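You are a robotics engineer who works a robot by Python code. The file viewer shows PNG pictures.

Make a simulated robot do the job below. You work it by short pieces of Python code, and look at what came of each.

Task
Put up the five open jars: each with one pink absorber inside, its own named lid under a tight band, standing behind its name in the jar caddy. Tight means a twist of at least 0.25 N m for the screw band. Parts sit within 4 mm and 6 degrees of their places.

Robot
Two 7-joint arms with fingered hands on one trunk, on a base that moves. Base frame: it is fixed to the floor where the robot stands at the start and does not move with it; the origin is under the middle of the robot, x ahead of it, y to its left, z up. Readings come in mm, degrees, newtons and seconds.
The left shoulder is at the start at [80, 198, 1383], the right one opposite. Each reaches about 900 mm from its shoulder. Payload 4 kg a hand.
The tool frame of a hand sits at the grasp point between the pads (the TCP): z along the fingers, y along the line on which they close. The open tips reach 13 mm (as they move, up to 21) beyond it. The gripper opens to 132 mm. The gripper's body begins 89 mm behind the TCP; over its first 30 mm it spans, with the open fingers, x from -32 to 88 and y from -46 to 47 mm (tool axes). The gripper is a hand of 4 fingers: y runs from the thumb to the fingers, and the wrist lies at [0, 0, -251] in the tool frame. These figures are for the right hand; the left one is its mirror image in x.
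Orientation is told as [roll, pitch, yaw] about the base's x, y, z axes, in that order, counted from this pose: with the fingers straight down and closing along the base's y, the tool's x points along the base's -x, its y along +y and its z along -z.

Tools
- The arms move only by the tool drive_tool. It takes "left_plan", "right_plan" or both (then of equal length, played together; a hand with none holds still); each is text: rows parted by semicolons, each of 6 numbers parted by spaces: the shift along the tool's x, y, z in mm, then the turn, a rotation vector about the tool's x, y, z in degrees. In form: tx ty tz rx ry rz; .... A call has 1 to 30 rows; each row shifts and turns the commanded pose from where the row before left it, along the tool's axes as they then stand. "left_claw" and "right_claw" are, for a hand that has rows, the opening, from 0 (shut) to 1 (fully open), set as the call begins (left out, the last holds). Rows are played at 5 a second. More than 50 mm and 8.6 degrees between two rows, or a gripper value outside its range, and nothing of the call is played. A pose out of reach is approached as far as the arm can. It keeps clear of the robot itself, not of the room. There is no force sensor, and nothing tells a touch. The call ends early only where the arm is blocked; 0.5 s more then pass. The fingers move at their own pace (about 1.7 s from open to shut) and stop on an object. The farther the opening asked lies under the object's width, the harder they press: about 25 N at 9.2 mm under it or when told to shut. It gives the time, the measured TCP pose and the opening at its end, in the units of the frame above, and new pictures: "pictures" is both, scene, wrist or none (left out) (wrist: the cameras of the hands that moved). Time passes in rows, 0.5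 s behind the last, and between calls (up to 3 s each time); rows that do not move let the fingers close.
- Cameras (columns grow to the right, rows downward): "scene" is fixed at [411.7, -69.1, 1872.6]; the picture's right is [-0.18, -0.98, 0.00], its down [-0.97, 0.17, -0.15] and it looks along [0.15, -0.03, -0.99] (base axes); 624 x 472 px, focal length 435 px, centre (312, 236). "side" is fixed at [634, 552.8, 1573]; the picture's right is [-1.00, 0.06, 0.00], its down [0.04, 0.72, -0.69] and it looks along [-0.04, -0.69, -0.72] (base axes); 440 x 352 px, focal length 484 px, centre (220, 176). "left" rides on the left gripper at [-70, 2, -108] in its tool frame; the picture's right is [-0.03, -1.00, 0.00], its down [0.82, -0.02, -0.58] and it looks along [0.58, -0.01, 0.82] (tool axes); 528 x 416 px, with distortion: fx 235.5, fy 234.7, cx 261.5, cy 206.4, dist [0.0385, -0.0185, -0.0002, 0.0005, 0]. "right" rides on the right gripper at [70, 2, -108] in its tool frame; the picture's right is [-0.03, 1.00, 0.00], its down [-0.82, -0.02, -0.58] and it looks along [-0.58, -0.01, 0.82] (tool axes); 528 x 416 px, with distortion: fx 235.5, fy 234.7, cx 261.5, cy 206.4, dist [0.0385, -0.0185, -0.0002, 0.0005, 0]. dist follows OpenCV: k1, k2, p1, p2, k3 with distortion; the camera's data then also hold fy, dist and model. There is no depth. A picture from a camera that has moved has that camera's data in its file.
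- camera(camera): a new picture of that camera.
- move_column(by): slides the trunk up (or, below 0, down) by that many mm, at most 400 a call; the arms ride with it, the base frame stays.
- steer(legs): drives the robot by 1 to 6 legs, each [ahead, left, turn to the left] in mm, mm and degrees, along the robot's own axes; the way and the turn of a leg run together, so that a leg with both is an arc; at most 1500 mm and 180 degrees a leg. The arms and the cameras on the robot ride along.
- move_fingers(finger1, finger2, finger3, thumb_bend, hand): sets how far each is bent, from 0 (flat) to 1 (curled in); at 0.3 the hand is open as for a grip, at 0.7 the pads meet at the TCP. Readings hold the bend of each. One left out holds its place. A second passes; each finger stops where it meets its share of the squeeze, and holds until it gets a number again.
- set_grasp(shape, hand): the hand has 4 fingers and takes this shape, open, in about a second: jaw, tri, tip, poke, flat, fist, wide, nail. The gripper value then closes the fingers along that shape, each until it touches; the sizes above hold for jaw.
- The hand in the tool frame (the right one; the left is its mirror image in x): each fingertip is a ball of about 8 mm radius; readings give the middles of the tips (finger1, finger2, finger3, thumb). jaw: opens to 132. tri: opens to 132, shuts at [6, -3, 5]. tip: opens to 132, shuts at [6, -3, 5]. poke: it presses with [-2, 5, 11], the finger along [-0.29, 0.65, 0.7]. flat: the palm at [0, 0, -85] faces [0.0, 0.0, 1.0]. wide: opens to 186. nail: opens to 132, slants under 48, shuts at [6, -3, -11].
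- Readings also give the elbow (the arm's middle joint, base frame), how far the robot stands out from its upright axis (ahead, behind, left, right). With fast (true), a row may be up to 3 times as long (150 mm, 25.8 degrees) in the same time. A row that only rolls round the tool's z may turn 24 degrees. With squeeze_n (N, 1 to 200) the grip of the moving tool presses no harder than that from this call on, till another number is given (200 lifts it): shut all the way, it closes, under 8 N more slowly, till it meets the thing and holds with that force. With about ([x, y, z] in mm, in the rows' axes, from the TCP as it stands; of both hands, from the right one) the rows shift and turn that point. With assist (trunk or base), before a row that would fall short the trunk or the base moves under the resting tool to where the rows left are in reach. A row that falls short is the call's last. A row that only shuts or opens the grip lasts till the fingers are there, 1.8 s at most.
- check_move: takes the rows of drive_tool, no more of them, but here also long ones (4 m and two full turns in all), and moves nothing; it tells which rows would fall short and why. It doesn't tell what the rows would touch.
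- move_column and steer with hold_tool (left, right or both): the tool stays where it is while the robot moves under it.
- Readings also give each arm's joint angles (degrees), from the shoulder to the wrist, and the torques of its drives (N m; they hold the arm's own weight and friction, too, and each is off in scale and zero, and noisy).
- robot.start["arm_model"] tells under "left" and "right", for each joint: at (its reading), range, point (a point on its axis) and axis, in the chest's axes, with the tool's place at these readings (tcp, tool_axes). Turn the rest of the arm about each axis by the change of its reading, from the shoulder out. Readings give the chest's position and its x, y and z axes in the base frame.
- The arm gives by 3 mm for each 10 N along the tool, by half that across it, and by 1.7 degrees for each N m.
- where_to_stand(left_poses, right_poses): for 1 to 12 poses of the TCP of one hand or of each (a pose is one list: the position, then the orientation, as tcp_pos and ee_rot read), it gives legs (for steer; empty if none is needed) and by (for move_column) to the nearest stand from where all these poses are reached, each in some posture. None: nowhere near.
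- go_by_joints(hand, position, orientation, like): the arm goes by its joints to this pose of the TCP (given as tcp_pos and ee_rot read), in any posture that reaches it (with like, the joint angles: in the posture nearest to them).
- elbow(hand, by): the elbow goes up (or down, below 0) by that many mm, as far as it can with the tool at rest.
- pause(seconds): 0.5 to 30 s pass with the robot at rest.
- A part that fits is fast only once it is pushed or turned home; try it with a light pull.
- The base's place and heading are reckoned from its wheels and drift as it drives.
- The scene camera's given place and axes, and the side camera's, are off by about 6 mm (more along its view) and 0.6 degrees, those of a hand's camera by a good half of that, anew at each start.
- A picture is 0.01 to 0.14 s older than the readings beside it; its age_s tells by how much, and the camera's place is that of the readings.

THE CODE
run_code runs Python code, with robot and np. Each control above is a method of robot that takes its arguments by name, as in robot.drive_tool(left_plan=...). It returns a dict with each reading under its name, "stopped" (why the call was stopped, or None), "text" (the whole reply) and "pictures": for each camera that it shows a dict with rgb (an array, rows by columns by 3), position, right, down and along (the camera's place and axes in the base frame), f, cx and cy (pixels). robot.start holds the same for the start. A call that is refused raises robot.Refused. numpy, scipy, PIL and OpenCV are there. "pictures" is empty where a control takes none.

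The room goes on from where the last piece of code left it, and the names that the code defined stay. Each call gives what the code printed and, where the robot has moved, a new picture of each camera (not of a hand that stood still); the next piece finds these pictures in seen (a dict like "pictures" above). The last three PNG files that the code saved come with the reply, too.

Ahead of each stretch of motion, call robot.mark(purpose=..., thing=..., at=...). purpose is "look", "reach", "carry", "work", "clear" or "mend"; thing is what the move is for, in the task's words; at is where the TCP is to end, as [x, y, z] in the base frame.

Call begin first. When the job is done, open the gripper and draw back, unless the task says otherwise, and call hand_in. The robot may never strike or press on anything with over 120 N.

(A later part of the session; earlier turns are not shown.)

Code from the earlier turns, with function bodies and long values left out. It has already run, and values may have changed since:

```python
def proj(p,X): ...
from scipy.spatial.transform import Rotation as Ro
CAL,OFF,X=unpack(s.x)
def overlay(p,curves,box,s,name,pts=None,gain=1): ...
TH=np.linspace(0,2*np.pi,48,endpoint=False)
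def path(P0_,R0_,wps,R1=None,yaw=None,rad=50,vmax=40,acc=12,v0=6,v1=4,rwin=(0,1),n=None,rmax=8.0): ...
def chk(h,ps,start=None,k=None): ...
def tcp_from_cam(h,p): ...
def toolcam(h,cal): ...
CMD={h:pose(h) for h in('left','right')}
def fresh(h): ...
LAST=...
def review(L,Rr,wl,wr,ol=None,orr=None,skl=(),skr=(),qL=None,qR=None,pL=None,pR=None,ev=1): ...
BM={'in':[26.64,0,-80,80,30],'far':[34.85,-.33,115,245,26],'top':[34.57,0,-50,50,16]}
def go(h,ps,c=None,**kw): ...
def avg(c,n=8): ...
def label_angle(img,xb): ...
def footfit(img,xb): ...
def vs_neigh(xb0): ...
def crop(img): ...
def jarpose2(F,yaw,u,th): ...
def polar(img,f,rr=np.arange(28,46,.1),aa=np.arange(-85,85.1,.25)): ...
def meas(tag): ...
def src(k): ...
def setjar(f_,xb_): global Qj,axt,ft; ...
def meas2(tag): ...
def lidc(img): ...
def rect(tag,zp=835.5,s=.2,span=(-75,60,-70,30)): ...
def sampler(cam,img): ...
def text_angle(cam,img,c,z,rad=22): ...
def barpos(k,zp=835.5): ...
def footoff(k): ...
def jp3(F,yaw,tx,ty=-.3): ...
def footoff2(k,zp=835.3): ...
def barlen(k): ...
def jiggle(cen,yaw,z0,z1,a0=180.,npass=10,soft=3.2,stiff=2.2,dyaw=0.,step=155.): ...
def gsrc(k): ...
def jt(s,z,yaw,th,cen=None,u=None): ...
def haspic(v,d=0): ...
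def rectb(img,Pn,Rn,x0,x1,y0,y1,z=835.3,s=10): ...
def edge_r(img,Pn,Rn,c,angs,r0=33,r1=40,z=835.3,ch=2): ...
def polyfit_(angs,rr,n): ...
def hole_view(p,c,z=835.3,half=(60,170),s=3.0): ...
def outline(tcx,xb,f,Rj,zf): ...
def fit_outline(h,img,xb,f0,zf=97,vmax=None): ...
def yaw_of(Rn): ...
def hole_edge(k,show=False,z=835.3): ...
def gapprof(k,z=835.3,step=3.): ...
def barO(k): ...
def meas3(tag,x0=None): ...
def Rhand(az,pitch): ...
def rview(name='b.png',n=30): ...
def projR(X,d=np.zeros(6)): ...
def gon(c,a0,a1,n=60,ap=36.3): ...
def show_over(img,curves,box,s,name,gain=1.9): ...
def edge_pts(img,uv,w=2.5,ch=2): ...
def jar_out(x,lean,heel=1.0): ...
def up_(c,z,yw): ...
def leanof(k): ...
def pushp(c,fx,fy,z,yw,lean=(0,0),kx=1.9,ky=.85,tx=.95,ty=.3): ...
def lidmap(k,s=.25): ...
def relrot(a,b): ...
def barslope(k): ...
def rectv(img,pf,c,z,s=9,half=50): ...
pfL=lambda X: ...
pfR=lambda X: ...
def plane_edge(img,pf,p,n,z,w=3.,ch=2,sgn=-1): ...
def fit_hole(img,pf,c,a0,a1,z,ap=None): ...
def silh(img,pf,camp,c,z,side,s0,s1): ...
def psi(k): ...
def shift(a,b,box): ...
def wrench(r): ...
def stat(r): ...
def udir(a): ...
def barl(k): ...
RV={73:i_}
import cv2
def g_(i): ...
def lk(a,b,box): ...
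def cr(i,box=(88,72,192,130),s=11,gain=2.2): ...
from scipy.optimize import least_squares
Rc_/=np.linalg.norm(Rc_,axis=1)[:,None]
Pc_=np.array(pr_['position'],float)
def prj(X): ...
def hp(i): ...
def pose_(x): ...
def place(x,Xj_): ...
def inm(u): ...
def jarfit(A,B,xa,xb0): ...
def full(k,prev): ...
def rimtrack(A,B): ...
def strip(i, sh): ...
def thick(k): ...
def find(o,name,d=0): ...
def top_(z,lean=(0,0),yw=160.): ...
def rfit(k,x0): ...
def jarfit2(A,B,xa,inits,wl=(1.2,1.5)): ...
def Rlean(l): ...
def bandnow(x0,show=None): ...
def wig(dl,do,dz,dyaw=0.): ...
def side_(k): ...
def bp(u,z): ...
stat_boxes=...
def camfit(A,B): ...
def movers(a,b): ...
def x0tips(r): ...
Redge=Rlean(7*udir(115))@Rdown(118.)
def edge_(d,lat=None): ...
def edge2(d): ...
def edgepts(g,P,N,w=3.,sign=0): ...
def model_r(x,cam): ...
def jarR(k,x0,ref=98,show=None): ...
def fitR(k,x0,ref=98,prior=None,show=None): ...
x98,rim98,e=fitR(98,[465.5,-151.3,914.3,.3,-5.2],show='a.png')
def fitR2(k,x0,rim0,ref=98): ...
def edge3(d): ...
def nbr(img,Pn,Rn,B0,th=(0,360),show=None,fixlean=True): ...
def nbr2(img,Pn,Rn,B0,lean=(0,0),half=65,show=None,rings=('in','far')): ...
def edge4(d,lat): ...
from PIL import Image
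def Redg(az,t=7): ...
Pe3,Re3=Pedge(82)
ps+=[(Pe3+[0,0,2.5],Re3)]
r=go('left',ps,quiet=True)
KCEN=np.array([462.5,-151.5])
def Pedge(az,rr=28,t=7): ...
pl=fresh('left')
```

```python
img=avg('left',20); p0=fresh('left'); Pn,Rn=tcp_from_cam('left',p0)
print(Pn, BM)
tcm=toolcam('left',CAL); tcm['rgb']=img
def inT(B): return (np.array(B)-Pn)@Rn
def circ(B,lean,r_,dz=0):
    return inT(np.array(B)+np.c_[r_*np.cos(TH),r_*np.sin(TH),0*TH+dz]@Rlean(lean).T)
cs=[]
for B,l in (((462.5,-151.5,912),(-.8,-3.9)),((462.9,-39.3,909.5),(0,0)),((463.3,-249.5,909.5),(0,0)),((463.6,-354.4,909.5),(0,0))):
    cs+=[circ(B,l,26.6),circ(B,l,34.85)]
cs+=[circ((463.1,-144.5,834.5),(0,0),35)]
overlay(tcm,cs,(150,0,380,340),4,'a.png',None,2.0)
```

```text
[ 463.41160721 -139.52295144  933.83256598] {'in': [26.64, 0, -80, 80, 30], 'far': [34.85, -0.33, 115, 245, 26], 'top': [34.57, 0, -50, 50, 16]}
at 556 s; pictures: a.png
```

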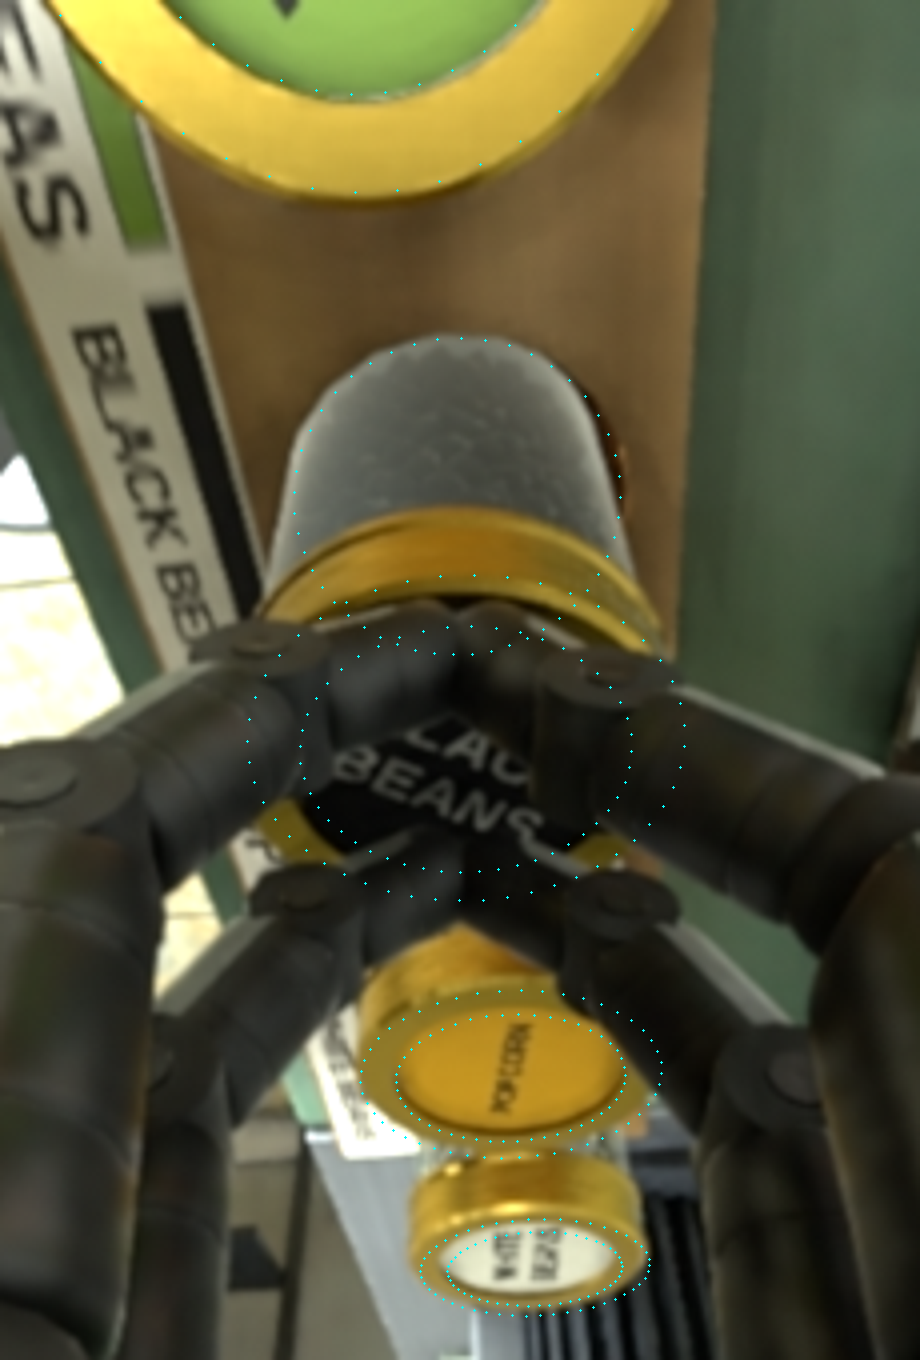

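```python
print(x98,rim98)
Image.fromarray(np.clip(img*2.0,0,255).astype(np.uint8)).crop((200,75,330,235)).resize((1040,1280),Image.BICUBIC).save('a.png')
```

```text
[ 4.60909282e+02 -1.48522244e+02  9.10378538e+02  3.03093235e-01
 -5.09565904e+00] [ 460.48664367 -141.41677053]
at 556 s; pictures: a.png
```

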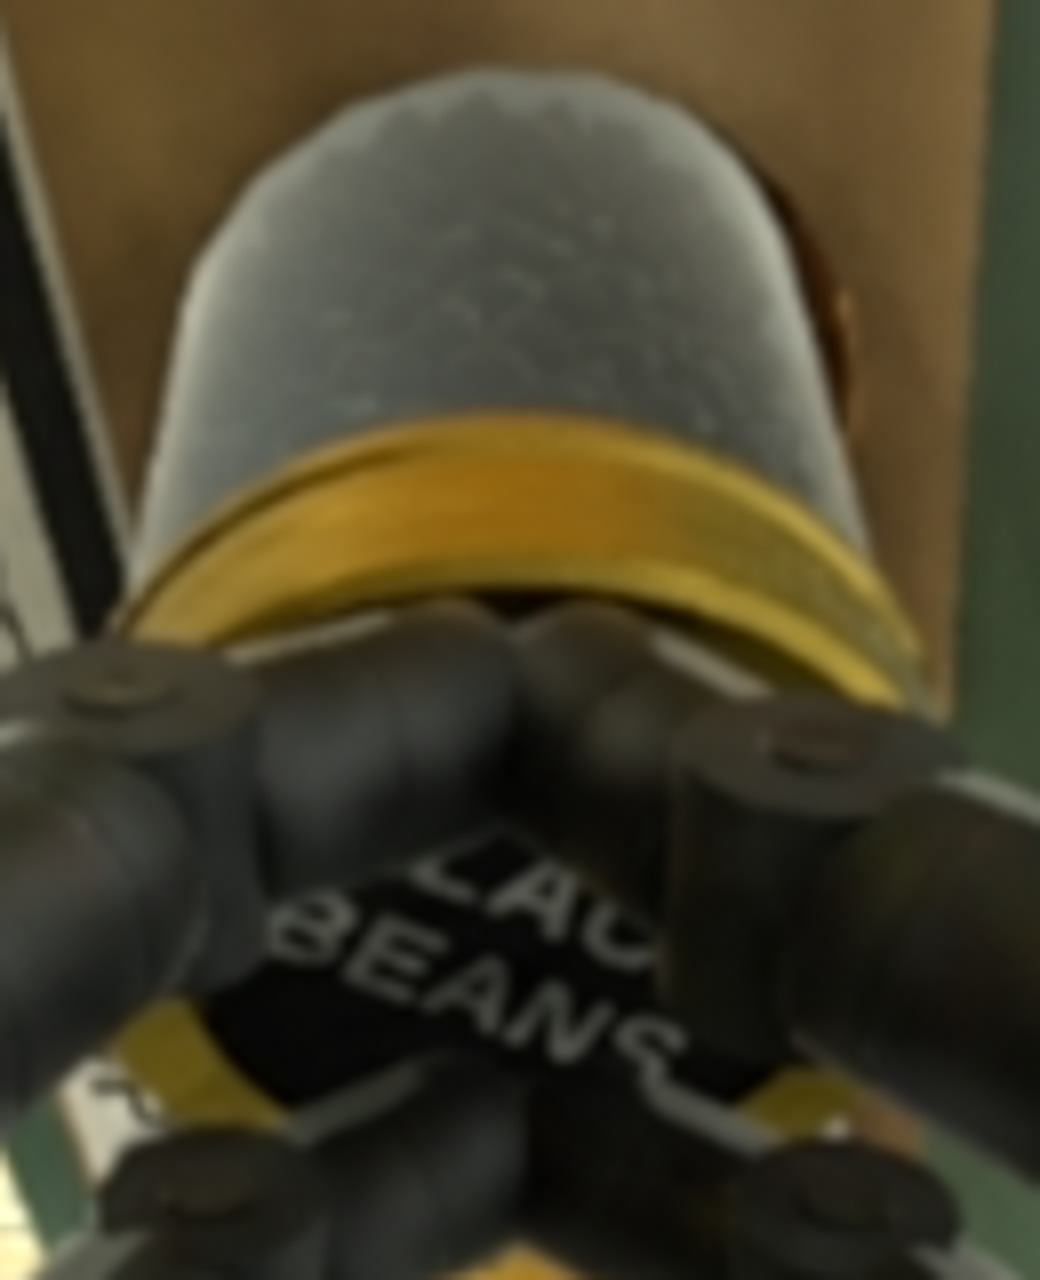

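```python
camL=lambda X:proj(tcm,inT(X)); CL_=Pn+Rn@tcm['position']
def model_l(x):
    top=x[:3]; Rm=Rlean(x[3:5]); out=[]
    def cc(rad,h,a0,a1,n): a=np.radians(np.linspace(a0,a1,n)); return top+np.c_[rad*np.cos(a),rad*np.sin(a),np.full(n,h)]@Rm.T
    out+=[cc(35.2,-16.3,35,135,36),cc(26.64,0,74,90,5),cc(26.64,0,35,52,6),cc(26.64,0,203,220,6),cc(26.64,0,303,313,4),cc(34.85,-.33,200,207,3)]
    ax=Rm[:,2]; v=CL_-top; v-=ax*(v@ax); D=np.linalg.norm(v); v/=D; w=np.cross(ax,v); c=RJ/D; s=np.sqrt(1-c*c)
    for sg,h0,h1 in((1,-35,-70),(-1,-35,-70)): out.append(top+RJ*(c*v+sg*s*w)+np.linspace(h0,h1,16)[:,None]*ax)
    return [camL(o) for o in out]
def showL(Ms,fn='a.png',extra=None):
    im=np.array(Image.fromarray(np.clip(img*2.0,0,255).astype(np.uint8)).crop((200,75,330,235)).resize((1040,1280),Image.BICUBIC))
    for o in Ms:
        for u in o: cv2.circle(im,tuple(np.round((u-[200,75]+.5)*8).astype(int).tolist()),2,(255,0,0),-1)
    for o in extra or []:
        for u in o: cv2.circle(im,tuple(np.round((u-[200,75]+.5)*8).astype(int).tolist()),2,(0,255,255),-1)
    Image.fromarray(im).save(fn)
RJ=35.
xl=np.array([462,-147,911,-.8,-3.0])
def fitL(xl,fix=None):
  for w in (3,2.5,2,1.5):
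    T=[]
    for o in model_l(xl):
        d=np.gradient(o,axis=0); N=np.c_[d[:,1],-d[:,0]]; N/=np.linalg.norm(N,axis=1)[:,None]
        t,s=edgepts(img,o,N,w); T.append((o+N*np.nan_to_num(t)[:,None],N))
    s=least_squares(lambda y:np.r_[np.concatenate([((o-t[0])*t[1]).sum(1) for o,t in zip(model_l(y),T)])/.15,[] if fix is None else (y[4]-fix)*100],xl,loss='soft_l1'); xl=s.x
  return xl,np.abs(s.fun).mean()*.15,T
for fx_ in (None,-1,-2,-3,-4):
    xx,e,T=fitL(xl.copy() if fx_ is None else np.r_[xl[:4],fx_],fx_); print(fx_,xx.round(2),round(e,3),'rim-level centre',(xx[:3]-Rlean(xx[3:5])[:,2]*(xx[2]-835.5)).round(1))
    if fx_ is None: xL=xx; TL=T
# hole rim
def holeM(h): a=np.radians(np.r_[np.linspace(45,150,36)]); return [camL(np.c_[h[0]+h[2]*np.cos(a),h[1]+h[2]*np.sin(a),np.full(len(a),835.5)]),camL(np.c_[h[0]+h[2]*np.cos(np.radians(np.linspace(5,30,10))),h[1]+h[2]*np.sin(np.radians(np.linspace(5,30,10))),np.full(10,835.5)])]
hh=np.array([463.5,-144.5,36.])
for w in (2.5,2,1.5):
    T=[]
    for o in holeM(hh):
        d=np.gradient(o,axis=0); N=np.c_[d[:,1],-d[:,0]]; N/=np.linalg.norm(N,axis=1)[:,None]
        t,s=edgepts(img,o,N,w); T.append((o+N*np.nan_to_num(t)[:,None],N))
    hh=least_squares(lambda y:np.concatenate([((o-t[0])*t[1]).sum(1) for o,t in zip(holeM(y),T)])/.15,hh,loss='soft_l1').x
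print('hole',hh)
showL(model_l(xL),extra=holeM(hh))
print(nbr2(img,Pn,Rn,(462.9,-39.3,909.5)))
```

```text
None [ 465.44 -148.37  910.96    4.43   -2.15] 0.837 rim-level centre [ 459.6 -145.5  835.8]
-1 [ 465.86 -148.53  911.29    4.86   -1.  ] 0.822 rim-level centre [ 459.4 -147.2  835.8]
-2 [ 465.46 -148.29  911.22    4.46   -2.  ] 0.812 rim-level centre [ 459.6 -145.6  835.8]
-3 [ 465.46 -149.33  908.86    4.54   -3.  ] 0.835 rim-level centre [ 459.6 -145.5  835.8]
-4 [ 465.33 -149.94  906.94    4.44   -4.  ] 0.755 rim-level centre [ 459.8 -145.   835.9]
hole [ 462.49266607 -145.06139647   36.44415659]
(array([462.6, -40.4, 905.1]), np.float64(0.07), [14, 0])
at 556 s; pictures: a.png
```

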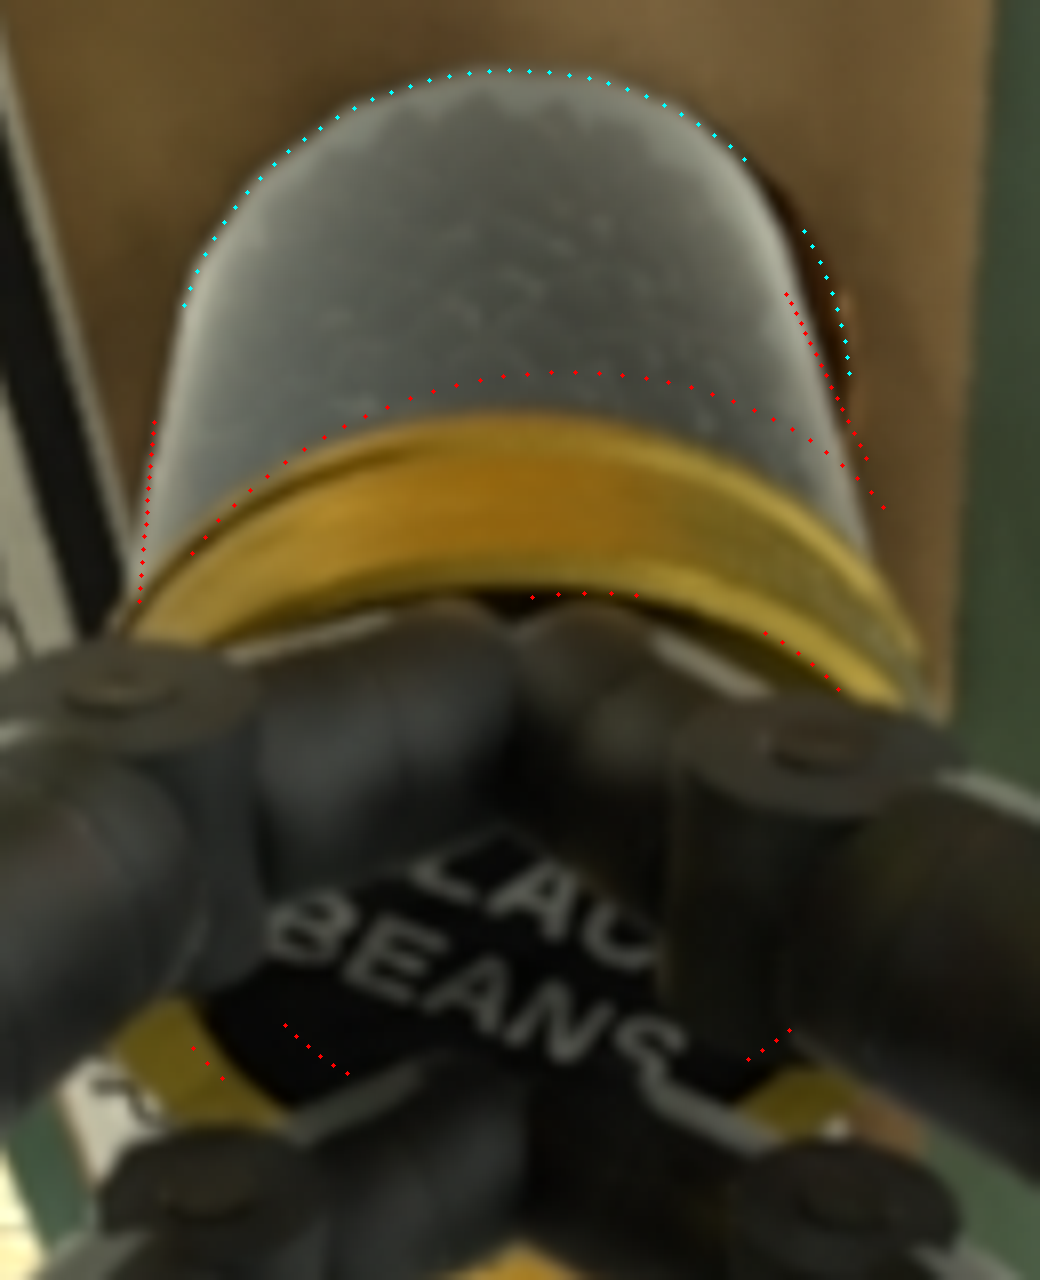

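```python
def model_l(x):
    top=x[:3]; Rm=Rlean(x[3:5]); out=[]
    def cc(rad,h,a0,a1,n): a=np.radians(np.linspace(a0,a1,n)); return top+np.c_[rad*np.cos(a),rad*np.sin(a),np.full(n,h)]@Rm.T
    out+=[cc(35.2,-16.3,35,135,36),cc(RT,0,35,60,8),cc(RT,0,72,86,5),cc(RT,0,100,122,8),cc(26.64,0,203,220,6),cc(26.64,0,303,311,4)]
    ax=Rm[:,2]; v=CL_-top; v-=ax*(v@ax); D=np.linalg.norm(v); v/=D; w=np.cross(ax,v); c=RJ/D; s=np.sqrt(1-c*c)
    for sg,h0,h1 in((1,-42,-75),(-1,-42,-75)): out.append(top+RJ*(c*v+sg*s*w)+np.linspace(h0,h1,16)[:,None]*ax)
    return [camL(o) for o in out]
RT=33.6
xl=np.array([461,-151,912,-.8,-3.9])
for fx_ in (None,-1,-2,-3,-4,-5):
    xx,e,T=fitL(xl.copy() if fx_ is None else np.r_[xl[:4],fx_],fx_); print(fx_,xx.round(2),round(e,3),'rim-level centre',(xx[:3]-Rlean(xx[3:5])[:,2]*(xx[2]-835.5)).round(1))
    if fx_ is None: xL=xx; TL=T
showL(model_l(xL),extra=holeM(hh))
```

```text
None [ 4.6064e+02 -1.5023e+02  9.1557e+02 -2.3000e-01 -3.1800e+00] 0.578 rim-level centre [ 461.  -145.8  835.6]
-1 [ 4.6083e+02 -1.4873e+02  9.1646e+02 -4.0000e-02 -1.0100e+00] 0.508 rim-level centre [ 460.9 -147.3  835.5]
-2 [ 4.6070e+02 -1.4937e+02  9.1611e+02 -1.6000e-01 -2.0000e+00] 0.635 rim-level centre [ 460.9 -146.6  835.5]
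-3 [ 4.6059e+02 -1.5010e+02  9.1565e+02 -2.8000e-01 -3.0000e+00] 0.558 rim-level centre [ 461.  -145.9  835.6]
-4 [ 4.6080e+02 -1.5084e+02  9.1440e+02 -7.0000e-02 -3.9900e+00] 0.692 rim-level centre [ 460.9 -145.3  835.7]
-5 [ 4.6131e+02 -1.5160e+02  9.1332e+02  4.2000e-01 -4.9900e+00] 0.709 rim-level centre [ 460.7 -144.8  835.8]
at 556 s; pictures: a.png
```

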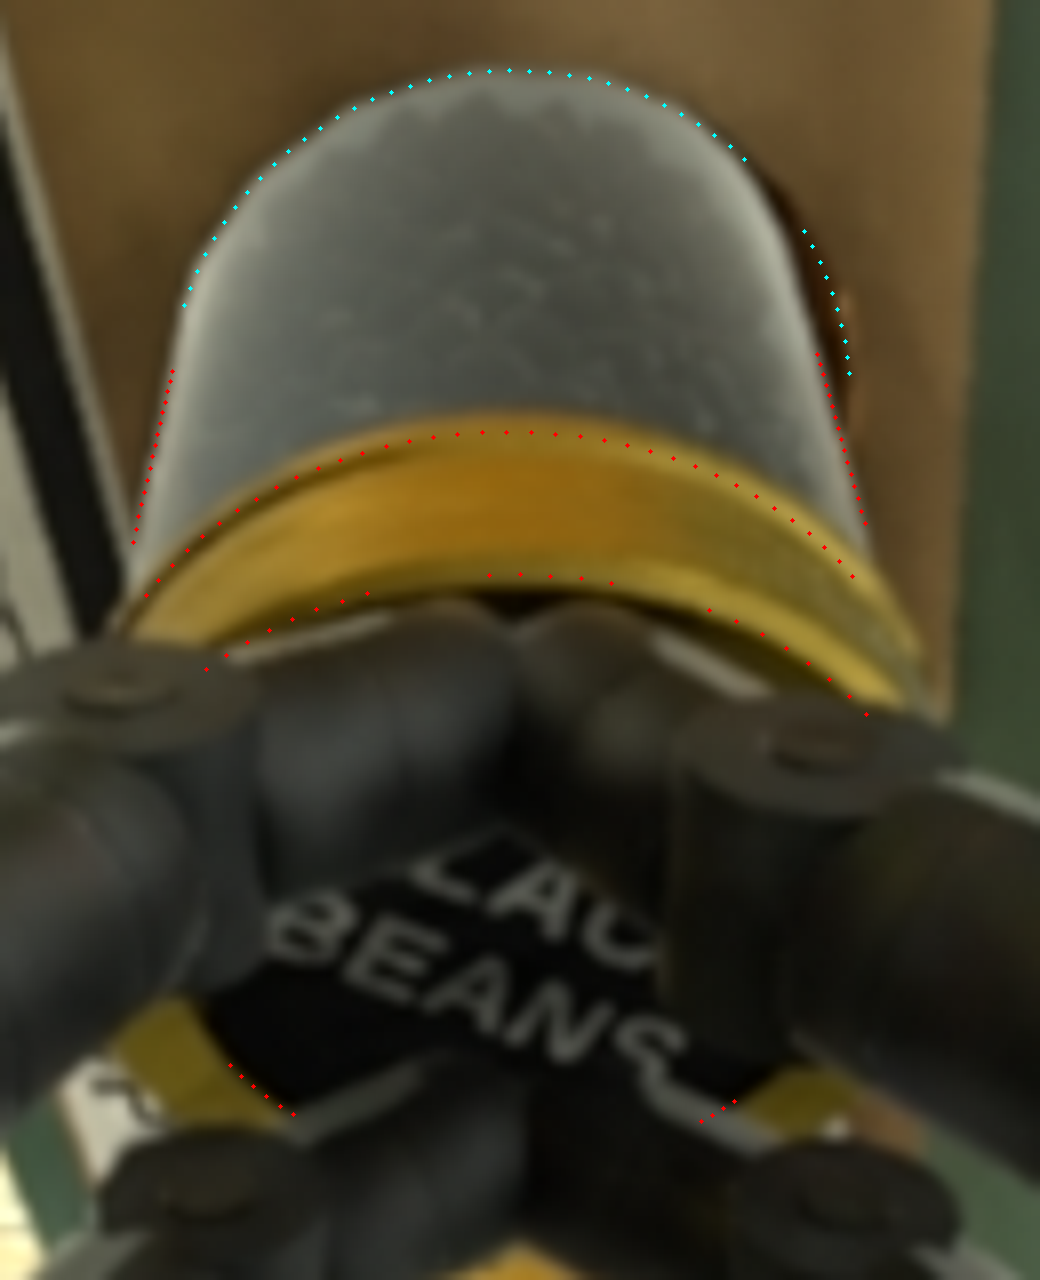

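```python
robot.mark(purpose='work',thing='black beans jar: press its high rim down with a rocking push',at=Pe3.round().tolist())
def e5(d,lx=0,ly=0): return Pe3+np.array([-1.5*d/18+lx,1.0*d/18+ly,-d]),Re3
r=go('left',[e5(1),e5(6),e5(12),e5(18),e5(18)],quiet=True); stat(r); print(r['left_tcp_pos'],np.array(r['left_tcp_pos'])-CMD['left'][0],r['left_fingertips'])
side_(107); print(fitR2(107,np.r_[x98[:3],-.6,-3.8],rim98)); movers(106,107)
```

```text
t 557.3 F [ 0.5  7.1 50.9] Mz -0.07 z 930.7 ez 16.7 twist 0.06 yaw 81.8
[464.6, -139.7, 930.7] [ 2.10479156  0.16103917 16.69362106] [[-17.4, 7.6, 3.0], [18.1, 4.6, 5.5], [17.5, -4.1, 5.5], [-18.4, -1.1, 3.1]]
(array([-0.70386023, -3.70950952]), np.float64(0.23099230954563554))
106 107 cam [ 1.54 -0.12 -0.31 -0.    0.08 -0.05] 0.19 band [ 0.09 -0.08] beans [ 0.08 -0.06]
at 557 s; pictures: scene, side, b.png
```

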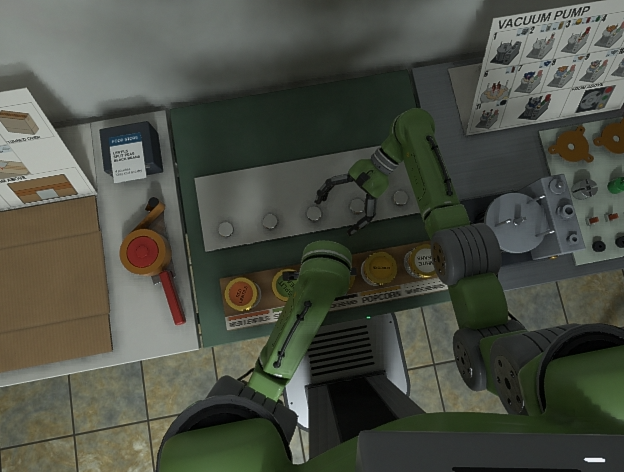

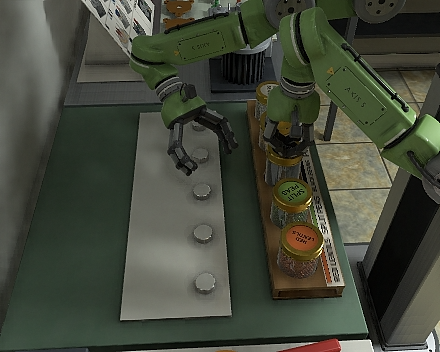

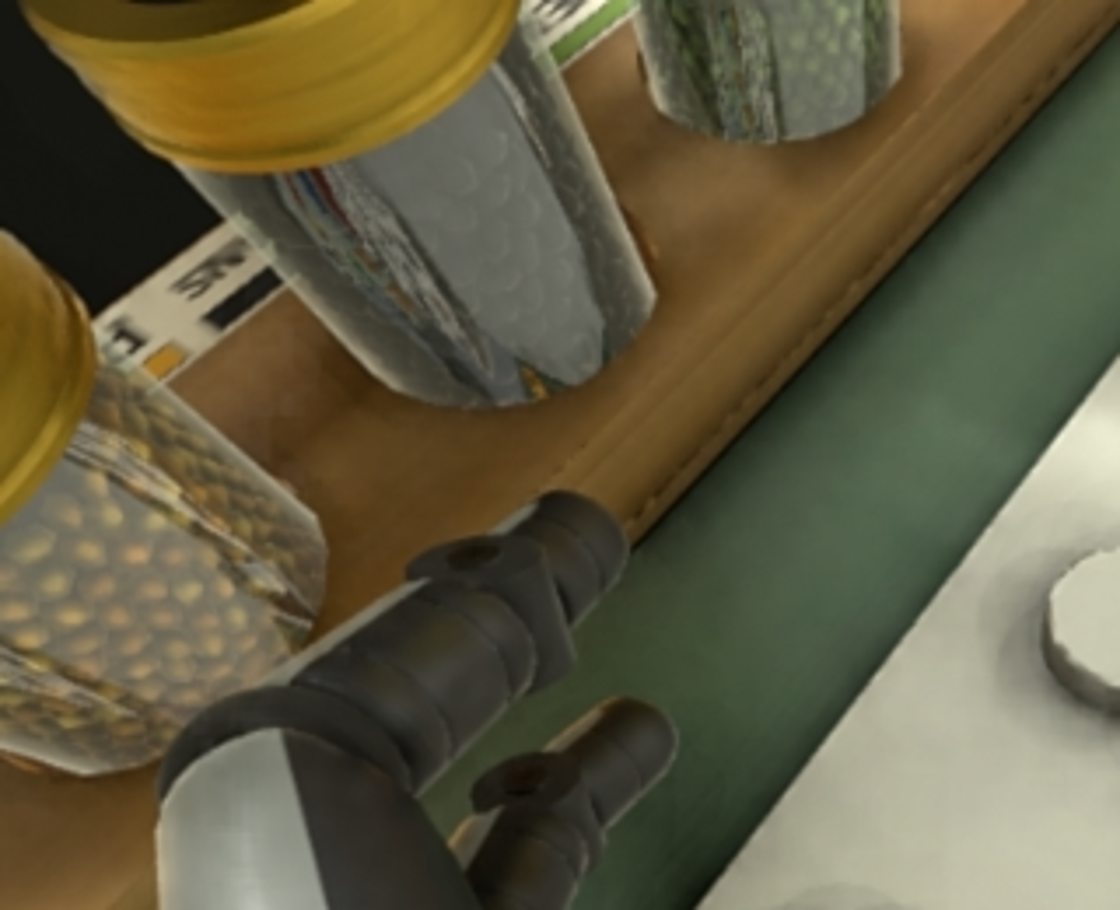

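```python
r=go('left',[e5(18,2,2),e5(18,5,4),e5(18,8,5),e5(18,8,5)],quiet=True); stat(r); print(r['left_tcp_pos'],np.array(r['left_tcp_pos'])-CMD['left'][0],r['left_fingertips'])
side_(108); print(fitR2(108,np.r_[x98[:3],-.6,-3.8],rim98)); movers(107,108)
```

```text
t 558.3 F [-8.  -0.8 49.6] Mz 0.27 z 930.0 ez 16.0 twist -0.26 yaw 82.1
[467.1, -140.0, 930.0] [-3.39520844 -5.13896083 15.99362106] [[-17.4, 8.8, 1.4], [18.1, 4.6, 5.5], [17.5, -4.1, 5.5], [-18.4, 0.2, 2.0]]
(array([-0.16708024, -3.21334828]), np.float64(0.13495819678524607))
107 108 cam [-0.29  3.68  2.8  -0.72 -0.62  0.05] 0.73 band [1.47 3.35] beans [0.91 1.2 ]
at 558 s; pictures: scene, side, b.png
```

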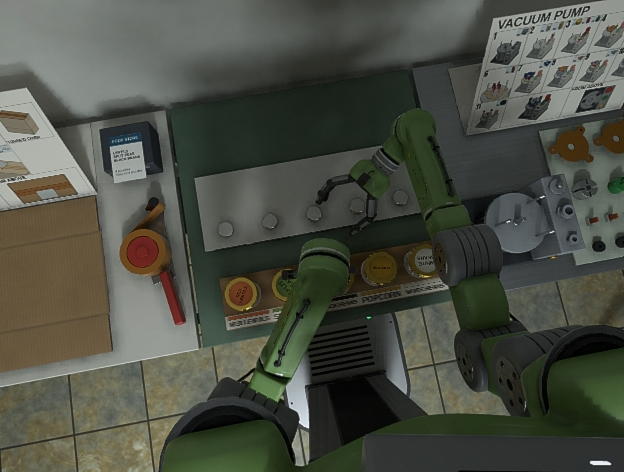

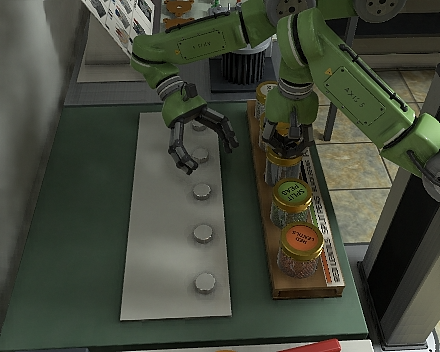

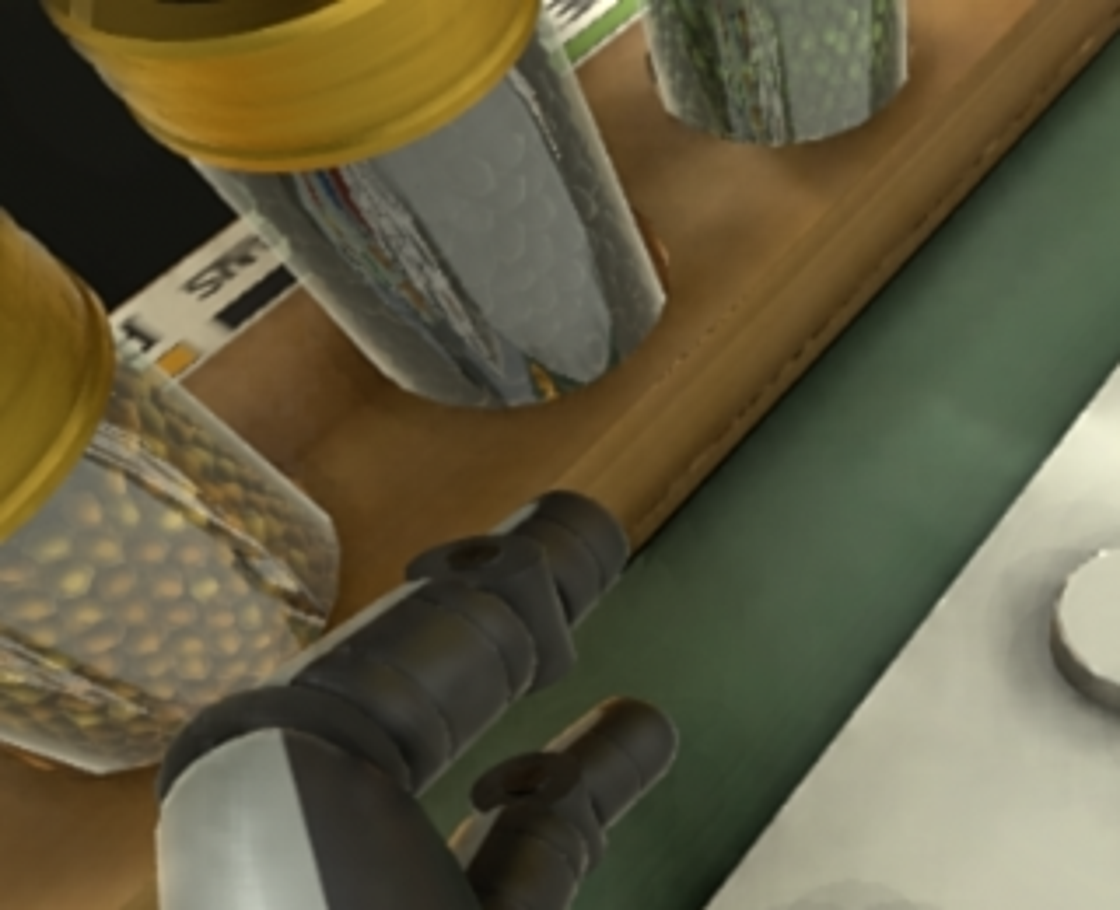

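```python
r=go('left',[e5(18.5,4,5),e5(18.5,-1,5),e5(18.5,-5,5),e5(18.5,-6,5)],quiet=True); stat(r); print(r['left_tcp_pos'],np.array(r['left_tcp_pos'])-CMD['left'][0],r['left_fingertips'])
side_(109); print(fitR2(109,np.r_[x98[:3],-.6,-3.3],rim98)); movers(108,109); movers(107,109)
```

```text
t 559.5 F [10.2 -2.2 46.8] Mz -0.38 z 931.6 ez 18.1 twist 0.35 yaw 81.4
[463.8, -138.9, 931.6] [ 7.34645823 -4.06673861 18.09362106] [[-18.5, 6.6, 2.1], [18.1, 4.6, 5.5], [17.5, -4.1, 5.5], [-18.6, -2.0, 3.6]]
(array([-0.88325701, -3.55677591]), np.float64(0.14793474683862753))
108 109 cam [-1.84 -1.93 -1.84  0.55  0.48 -0.01] 0.7 band [-1.31 -2.54] beans [-0.52 -0.72]
107 109 cam [-2.3   1.27  0.49 -0.05 -0.11 -0.02] 0.19 band [0.11 0.11] beans [0.34 0.17]
at 559 s; pictures: scene, right, left, side, b.png
```

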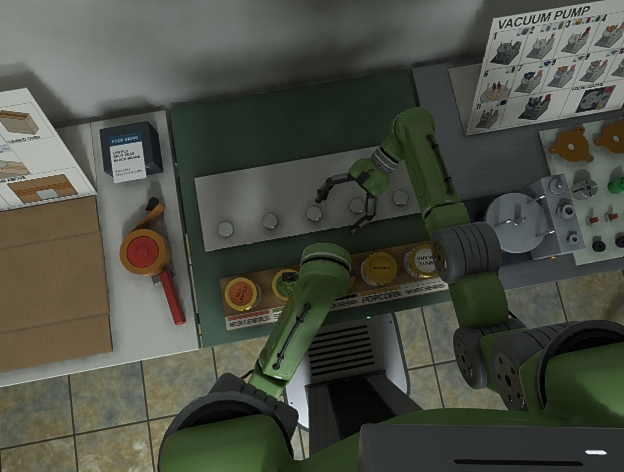

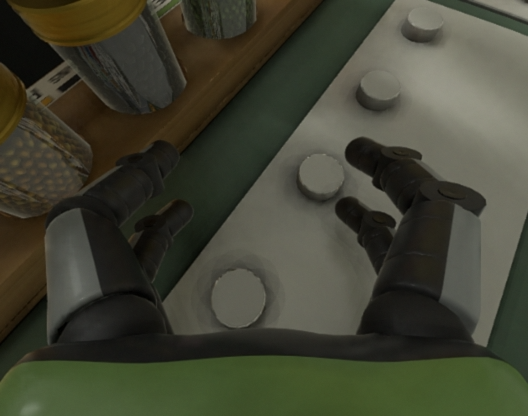

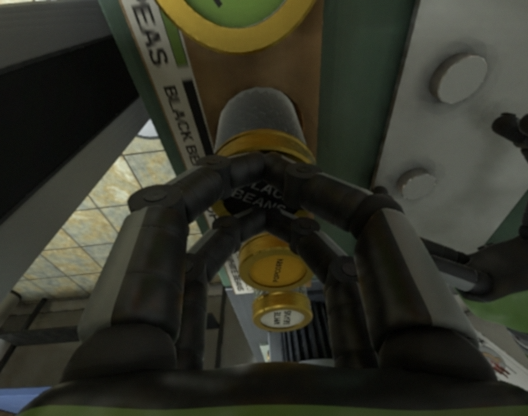

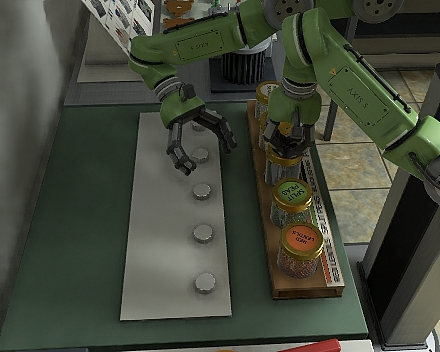

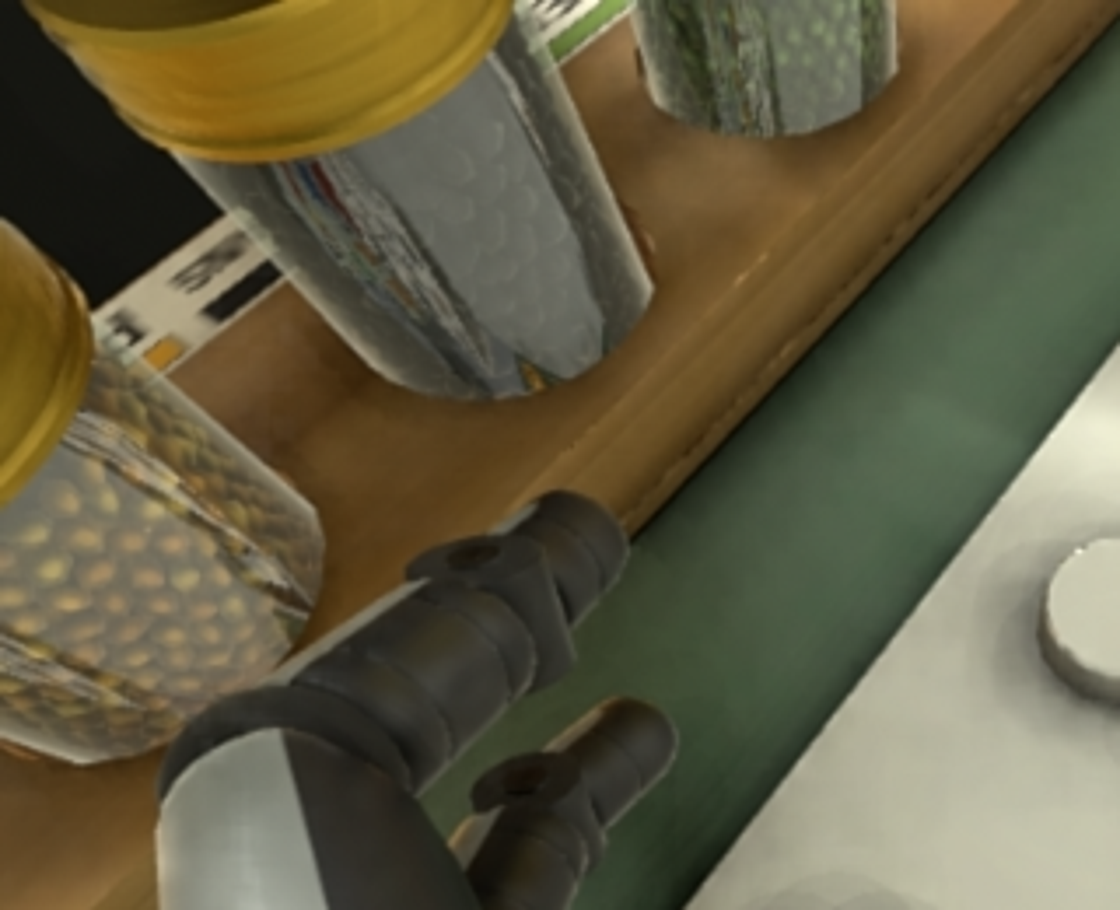

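```python
for a,b in((107,108),(108,109),(107,109),(104,109)):
    p,f,e=camfit(RV[a],RV[b]); print(a,b,p.round(2),e)
```

```text
107 108 [-0.29  3.68  2.8  -0.72 -0.62  0.05] 0.7315823331107918
108 109 [-1.84 -1.93 -1.84  0.55  0.48 -0.01] 0.7031631203491097
107 109 [-2.3   1.27  0.49 -0.05 -0.11 -0.02] 0.18666865678318226
104 109 [-0.47 -1.4   0.22  0.05  0.02 -0.  ] 0.18962747697448962
at 559 s; pictures: none, as the robot has not moved
```

```python
for b,z in stat_boxes:
    print(b,z,[lk(RV[107],RV[k],b).round(2).tolist() for k in (108,109)])
for box in [(60,30,140,62),(128,60,162,98),(0,70,30,130),(40,140,80,200),(190,5,250,35)]:
    print(box,[lk(RV[107],RV[k],box).round(2).tolist() for k in (108,109)])
A=np.clip(RV[107]*1.9,0,255); B=np.clip(RV[108]*1.9,0,255)
Image.fromarray(np.dstack([A.mean(2),B.mean(2),B.mean(2)]).astype(np.uint8)).resize((1320,1040),Image.BICUBIC).save('a.png')
```

```text
(178, 20, 258, 50) 834.5 [[2.34, 0.41], [-0.82, -1.56]]
(350, 65, 405, 120) 815 [[1.53, 0.23], [-1.61, -2.08]]
(290, 150, 345, 210) 815 [[1.53, -0.22], [-0.99, -2.4]]
(205, 265, 270, 330) 815 [[3.31, -0.7], [-1.58, -3.12]]
(395, 5, 445, 55) 815 [[0.98, 0.73], [-1.3, -1.36]]
(40, 62, 70, 112) 835 [[3.3, -0.19], [-0.13, -1.93]]
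(0, 75, 25, 150) 900 [[-0.77, -5.48], [-0.82, -4.04]]
(55, 135, 100, 185) 845 [[3.17, -0.83], [-0.15, -2.19]]
(60, 30, 140, 62) [[5.08, -0.03], [-1.0, -2.99]]
(128, 60, 162, 98) [[3.69, -0.04], [-0.56, -2.08]]
(0, 70, 30, 130) [[4.84, -1.0], [-0.21, -3.03]]
(40, 140, 80, 200) [[4.02, -0.57], [-0.61, -2.79]]
(190, 5, 250, 35) [[2.44, 0.37], [-0.84, -1.44]]
at 559 s; pictures: a.png
```

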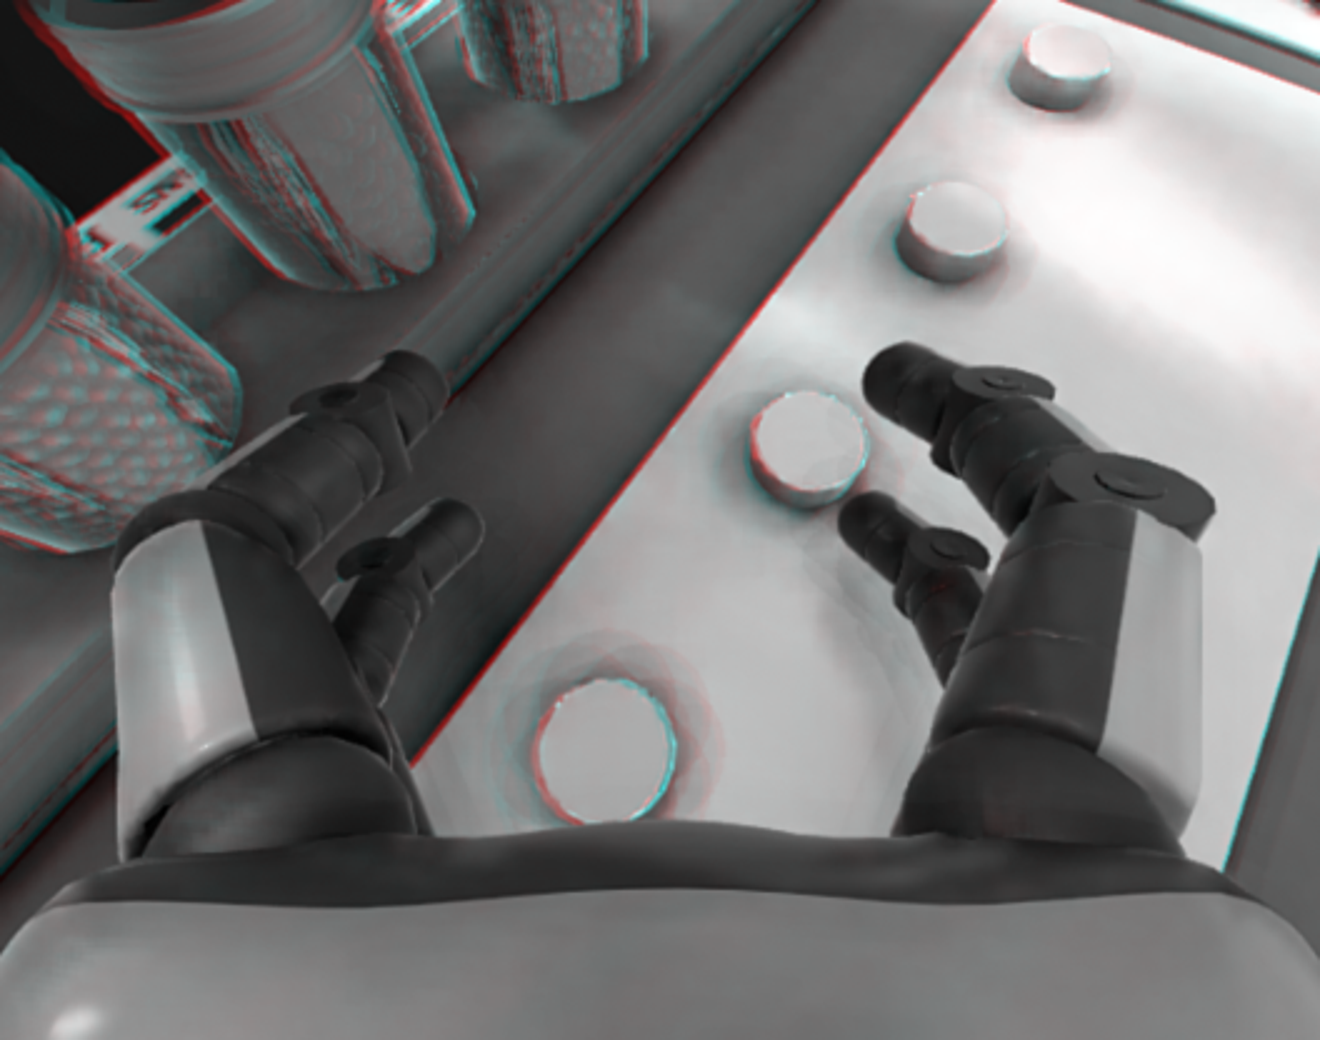

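```python
print(Pc_,Rc_)
camR=jarR(106,x98)
def cc3(top,l,rad,h,a0,a1,n):
    a=np.radians(np.linspace(a0,a1,n)); return np.array(top,float)+np.c_[rad*np.cos(a),rad*np.sin(a),np.full(n,h)]@Rlean(l).T
im=np.array(Image.fromarray(np.clip(RV[106]*2.1,0,255).astype(np.uint8)).crop((0,0,270,230)).resize((1350,1150),Image.BICUBIC))
dy=np.array([-1,3.5,0])
for X,col in [(cc3(np.array([461,-150.5,910])+dy,(-.6,-3.8),35.2,-16.3,260,400,40),(255,0,0)),(cc3(np.array([463.3,-249.5,908])+dy,(0,0),35.2,-16.3,-60,120,50),(255,0,0)),(cc3(np.array([463.3,-249.5,908])+dy,(0,0),34.6,0,-60,120,50),(0,255,0))]+[(cc3(np.array([463,y_,834.5])+dy,(0,0),36.4,0,-120,120,40),(0,255,255)) for y_ in(-40,-145,-250)]:
    for u in camR(X): cv2.circle(im,tuple(np.round((u+.5)*5).astype(int).tolist()),2,col,-1)
Image.fromarray(im).save('a.png')
```

```text
[ 644.9 -224.9  984.6] [[ 0.82708251  0.56168812 -0.02099956]
 [ 0.51558699 -0.7729805  -0.36969067]
 [-0.22380373  0.29500492 -0.92891549]]
at 559 s; pictures: a.png
```

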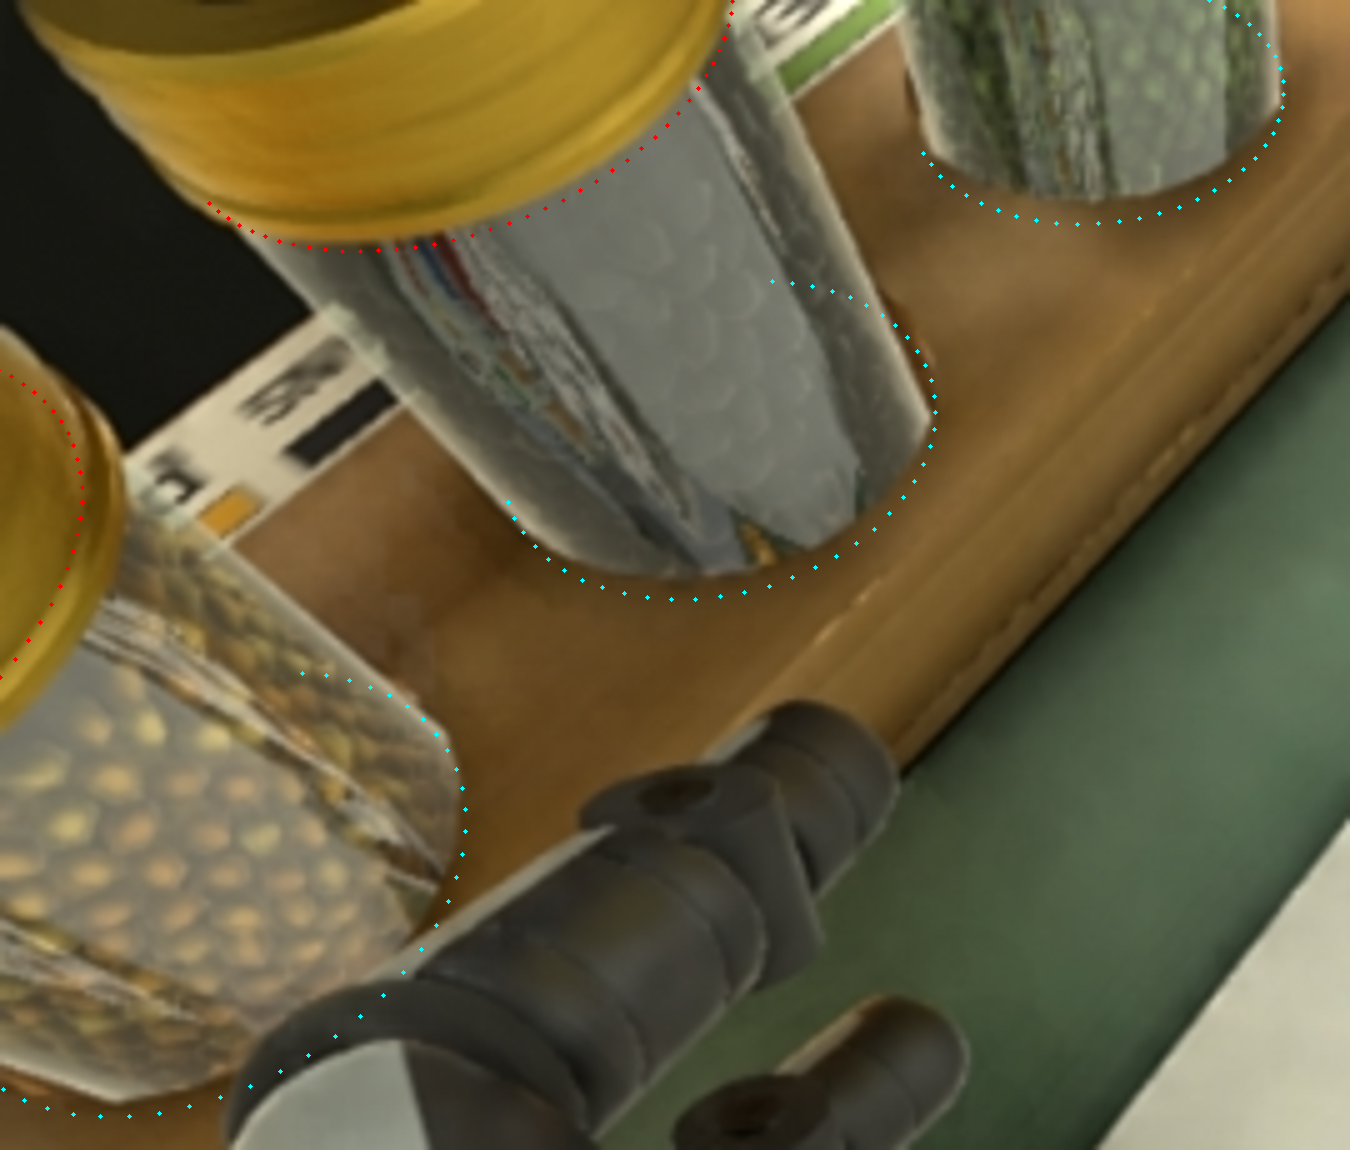

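```python
gR=RV[106]; gL=img.astype(float)
def camRp(p): 
    Rr=Ro.from_rotvec(np.radians(p[3:])).as_matrix(); return (lambda X:prj((X-Pc_)@Rr.T+Pc_+p[:3])), Pc_-Rr.T@p[:3]
def sil(top,l,Cc,h0,h1,sg,n=12,RJ=35.):
    ax=Rlean(l)[:,2]; top=np.array(top,float); v=Cc-top; v-=ax*(v@ax); D=np.linalg.norm(v); v/=D; w=np.cross(ax,v); c=RJ/D; s=np.sqrt(1-c*c)
    return top+RJ*(c*v+sg*s*w)+np.linspace(h0,h1,n)[:,None]*ax
# x: camR(6), K(5), Y(3), Rhole, Rjar
def modR(x):
    cam,Cc=camRp(x[:6]); K=x[6:9]; l=x[9:11]; Y=x[11:14]; Rh=x[14]; RJ=x[15]; o={}
    o['hG']=cc3((462.9,-40,834.5),(0,0),Rh,0,-85,5,14); o['hK']=cc3((463.1,-145,834.5),(0,0),Rh,0,-80,25,20); o['hY']=cc3((463.3,-250,834.5),(0,0),Rh,0,12,55,10); o['hY2']=cc3((463.3,-250,834.5),(0,0),Rh,0,-72,-50,6)
    o['sK']=cc3(K,l,35.2,-16.3,275,375,30); o['sY']=cc3(Y,(0,0),35.2,-16.3,22,85,20)
    o['K1']=sil(K,l,Cc,-45,-72,1,RJ=RJ); o['K2']=sil(K,l,Cc,-52,-72,-1,RJ=RJ); o['Y1']=sil(Y,(0,0),Cc,-45,-70,1,RJ=RJ); o['Y2']=sil(Y,(0,0),Cc,-70,-82,-1,6,RJ=RJ)
    return {k:cam(v) for k,v in o.items()}
def showR(Ms,fn='a.png',T=None):
    im=np.array(Image.fromarray(np.clip(gR*2.1,0,255).astype(np.uint8)).crop((0,0,270,230)).resize((1350,1150),Image.BICUBIC))
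    for o in Ms.values():
        for u in o: cv2.circle(im,tuple(np.round((u+.5)*5).astype(int).tolist()),2,(255,0,0),-1)
    for o in (T or {}).values():
        for u in o[0]: cv2.circle(im,tuple(np.round((u+.5)*5).astype(int).tolist()),1,(0,255,255),-1)
    Image.fromarray(im).save(fn)
p_,_,_=camfit(RV[98],RV[106]); print(p_)
xb=np.r_[p_+np.r_[-1-2.3,3.5+1.5,1,0,0,0],461,-150.5,909,-.6,-3.8,463.3,-250,901,36.4,35]
showR(modR(xb))
```

```text
[ 0.2060386   0.20030668  0.31950556  0.02276027  0.07965331 -0.10645293]
at 559 s; pictures: a.png
```

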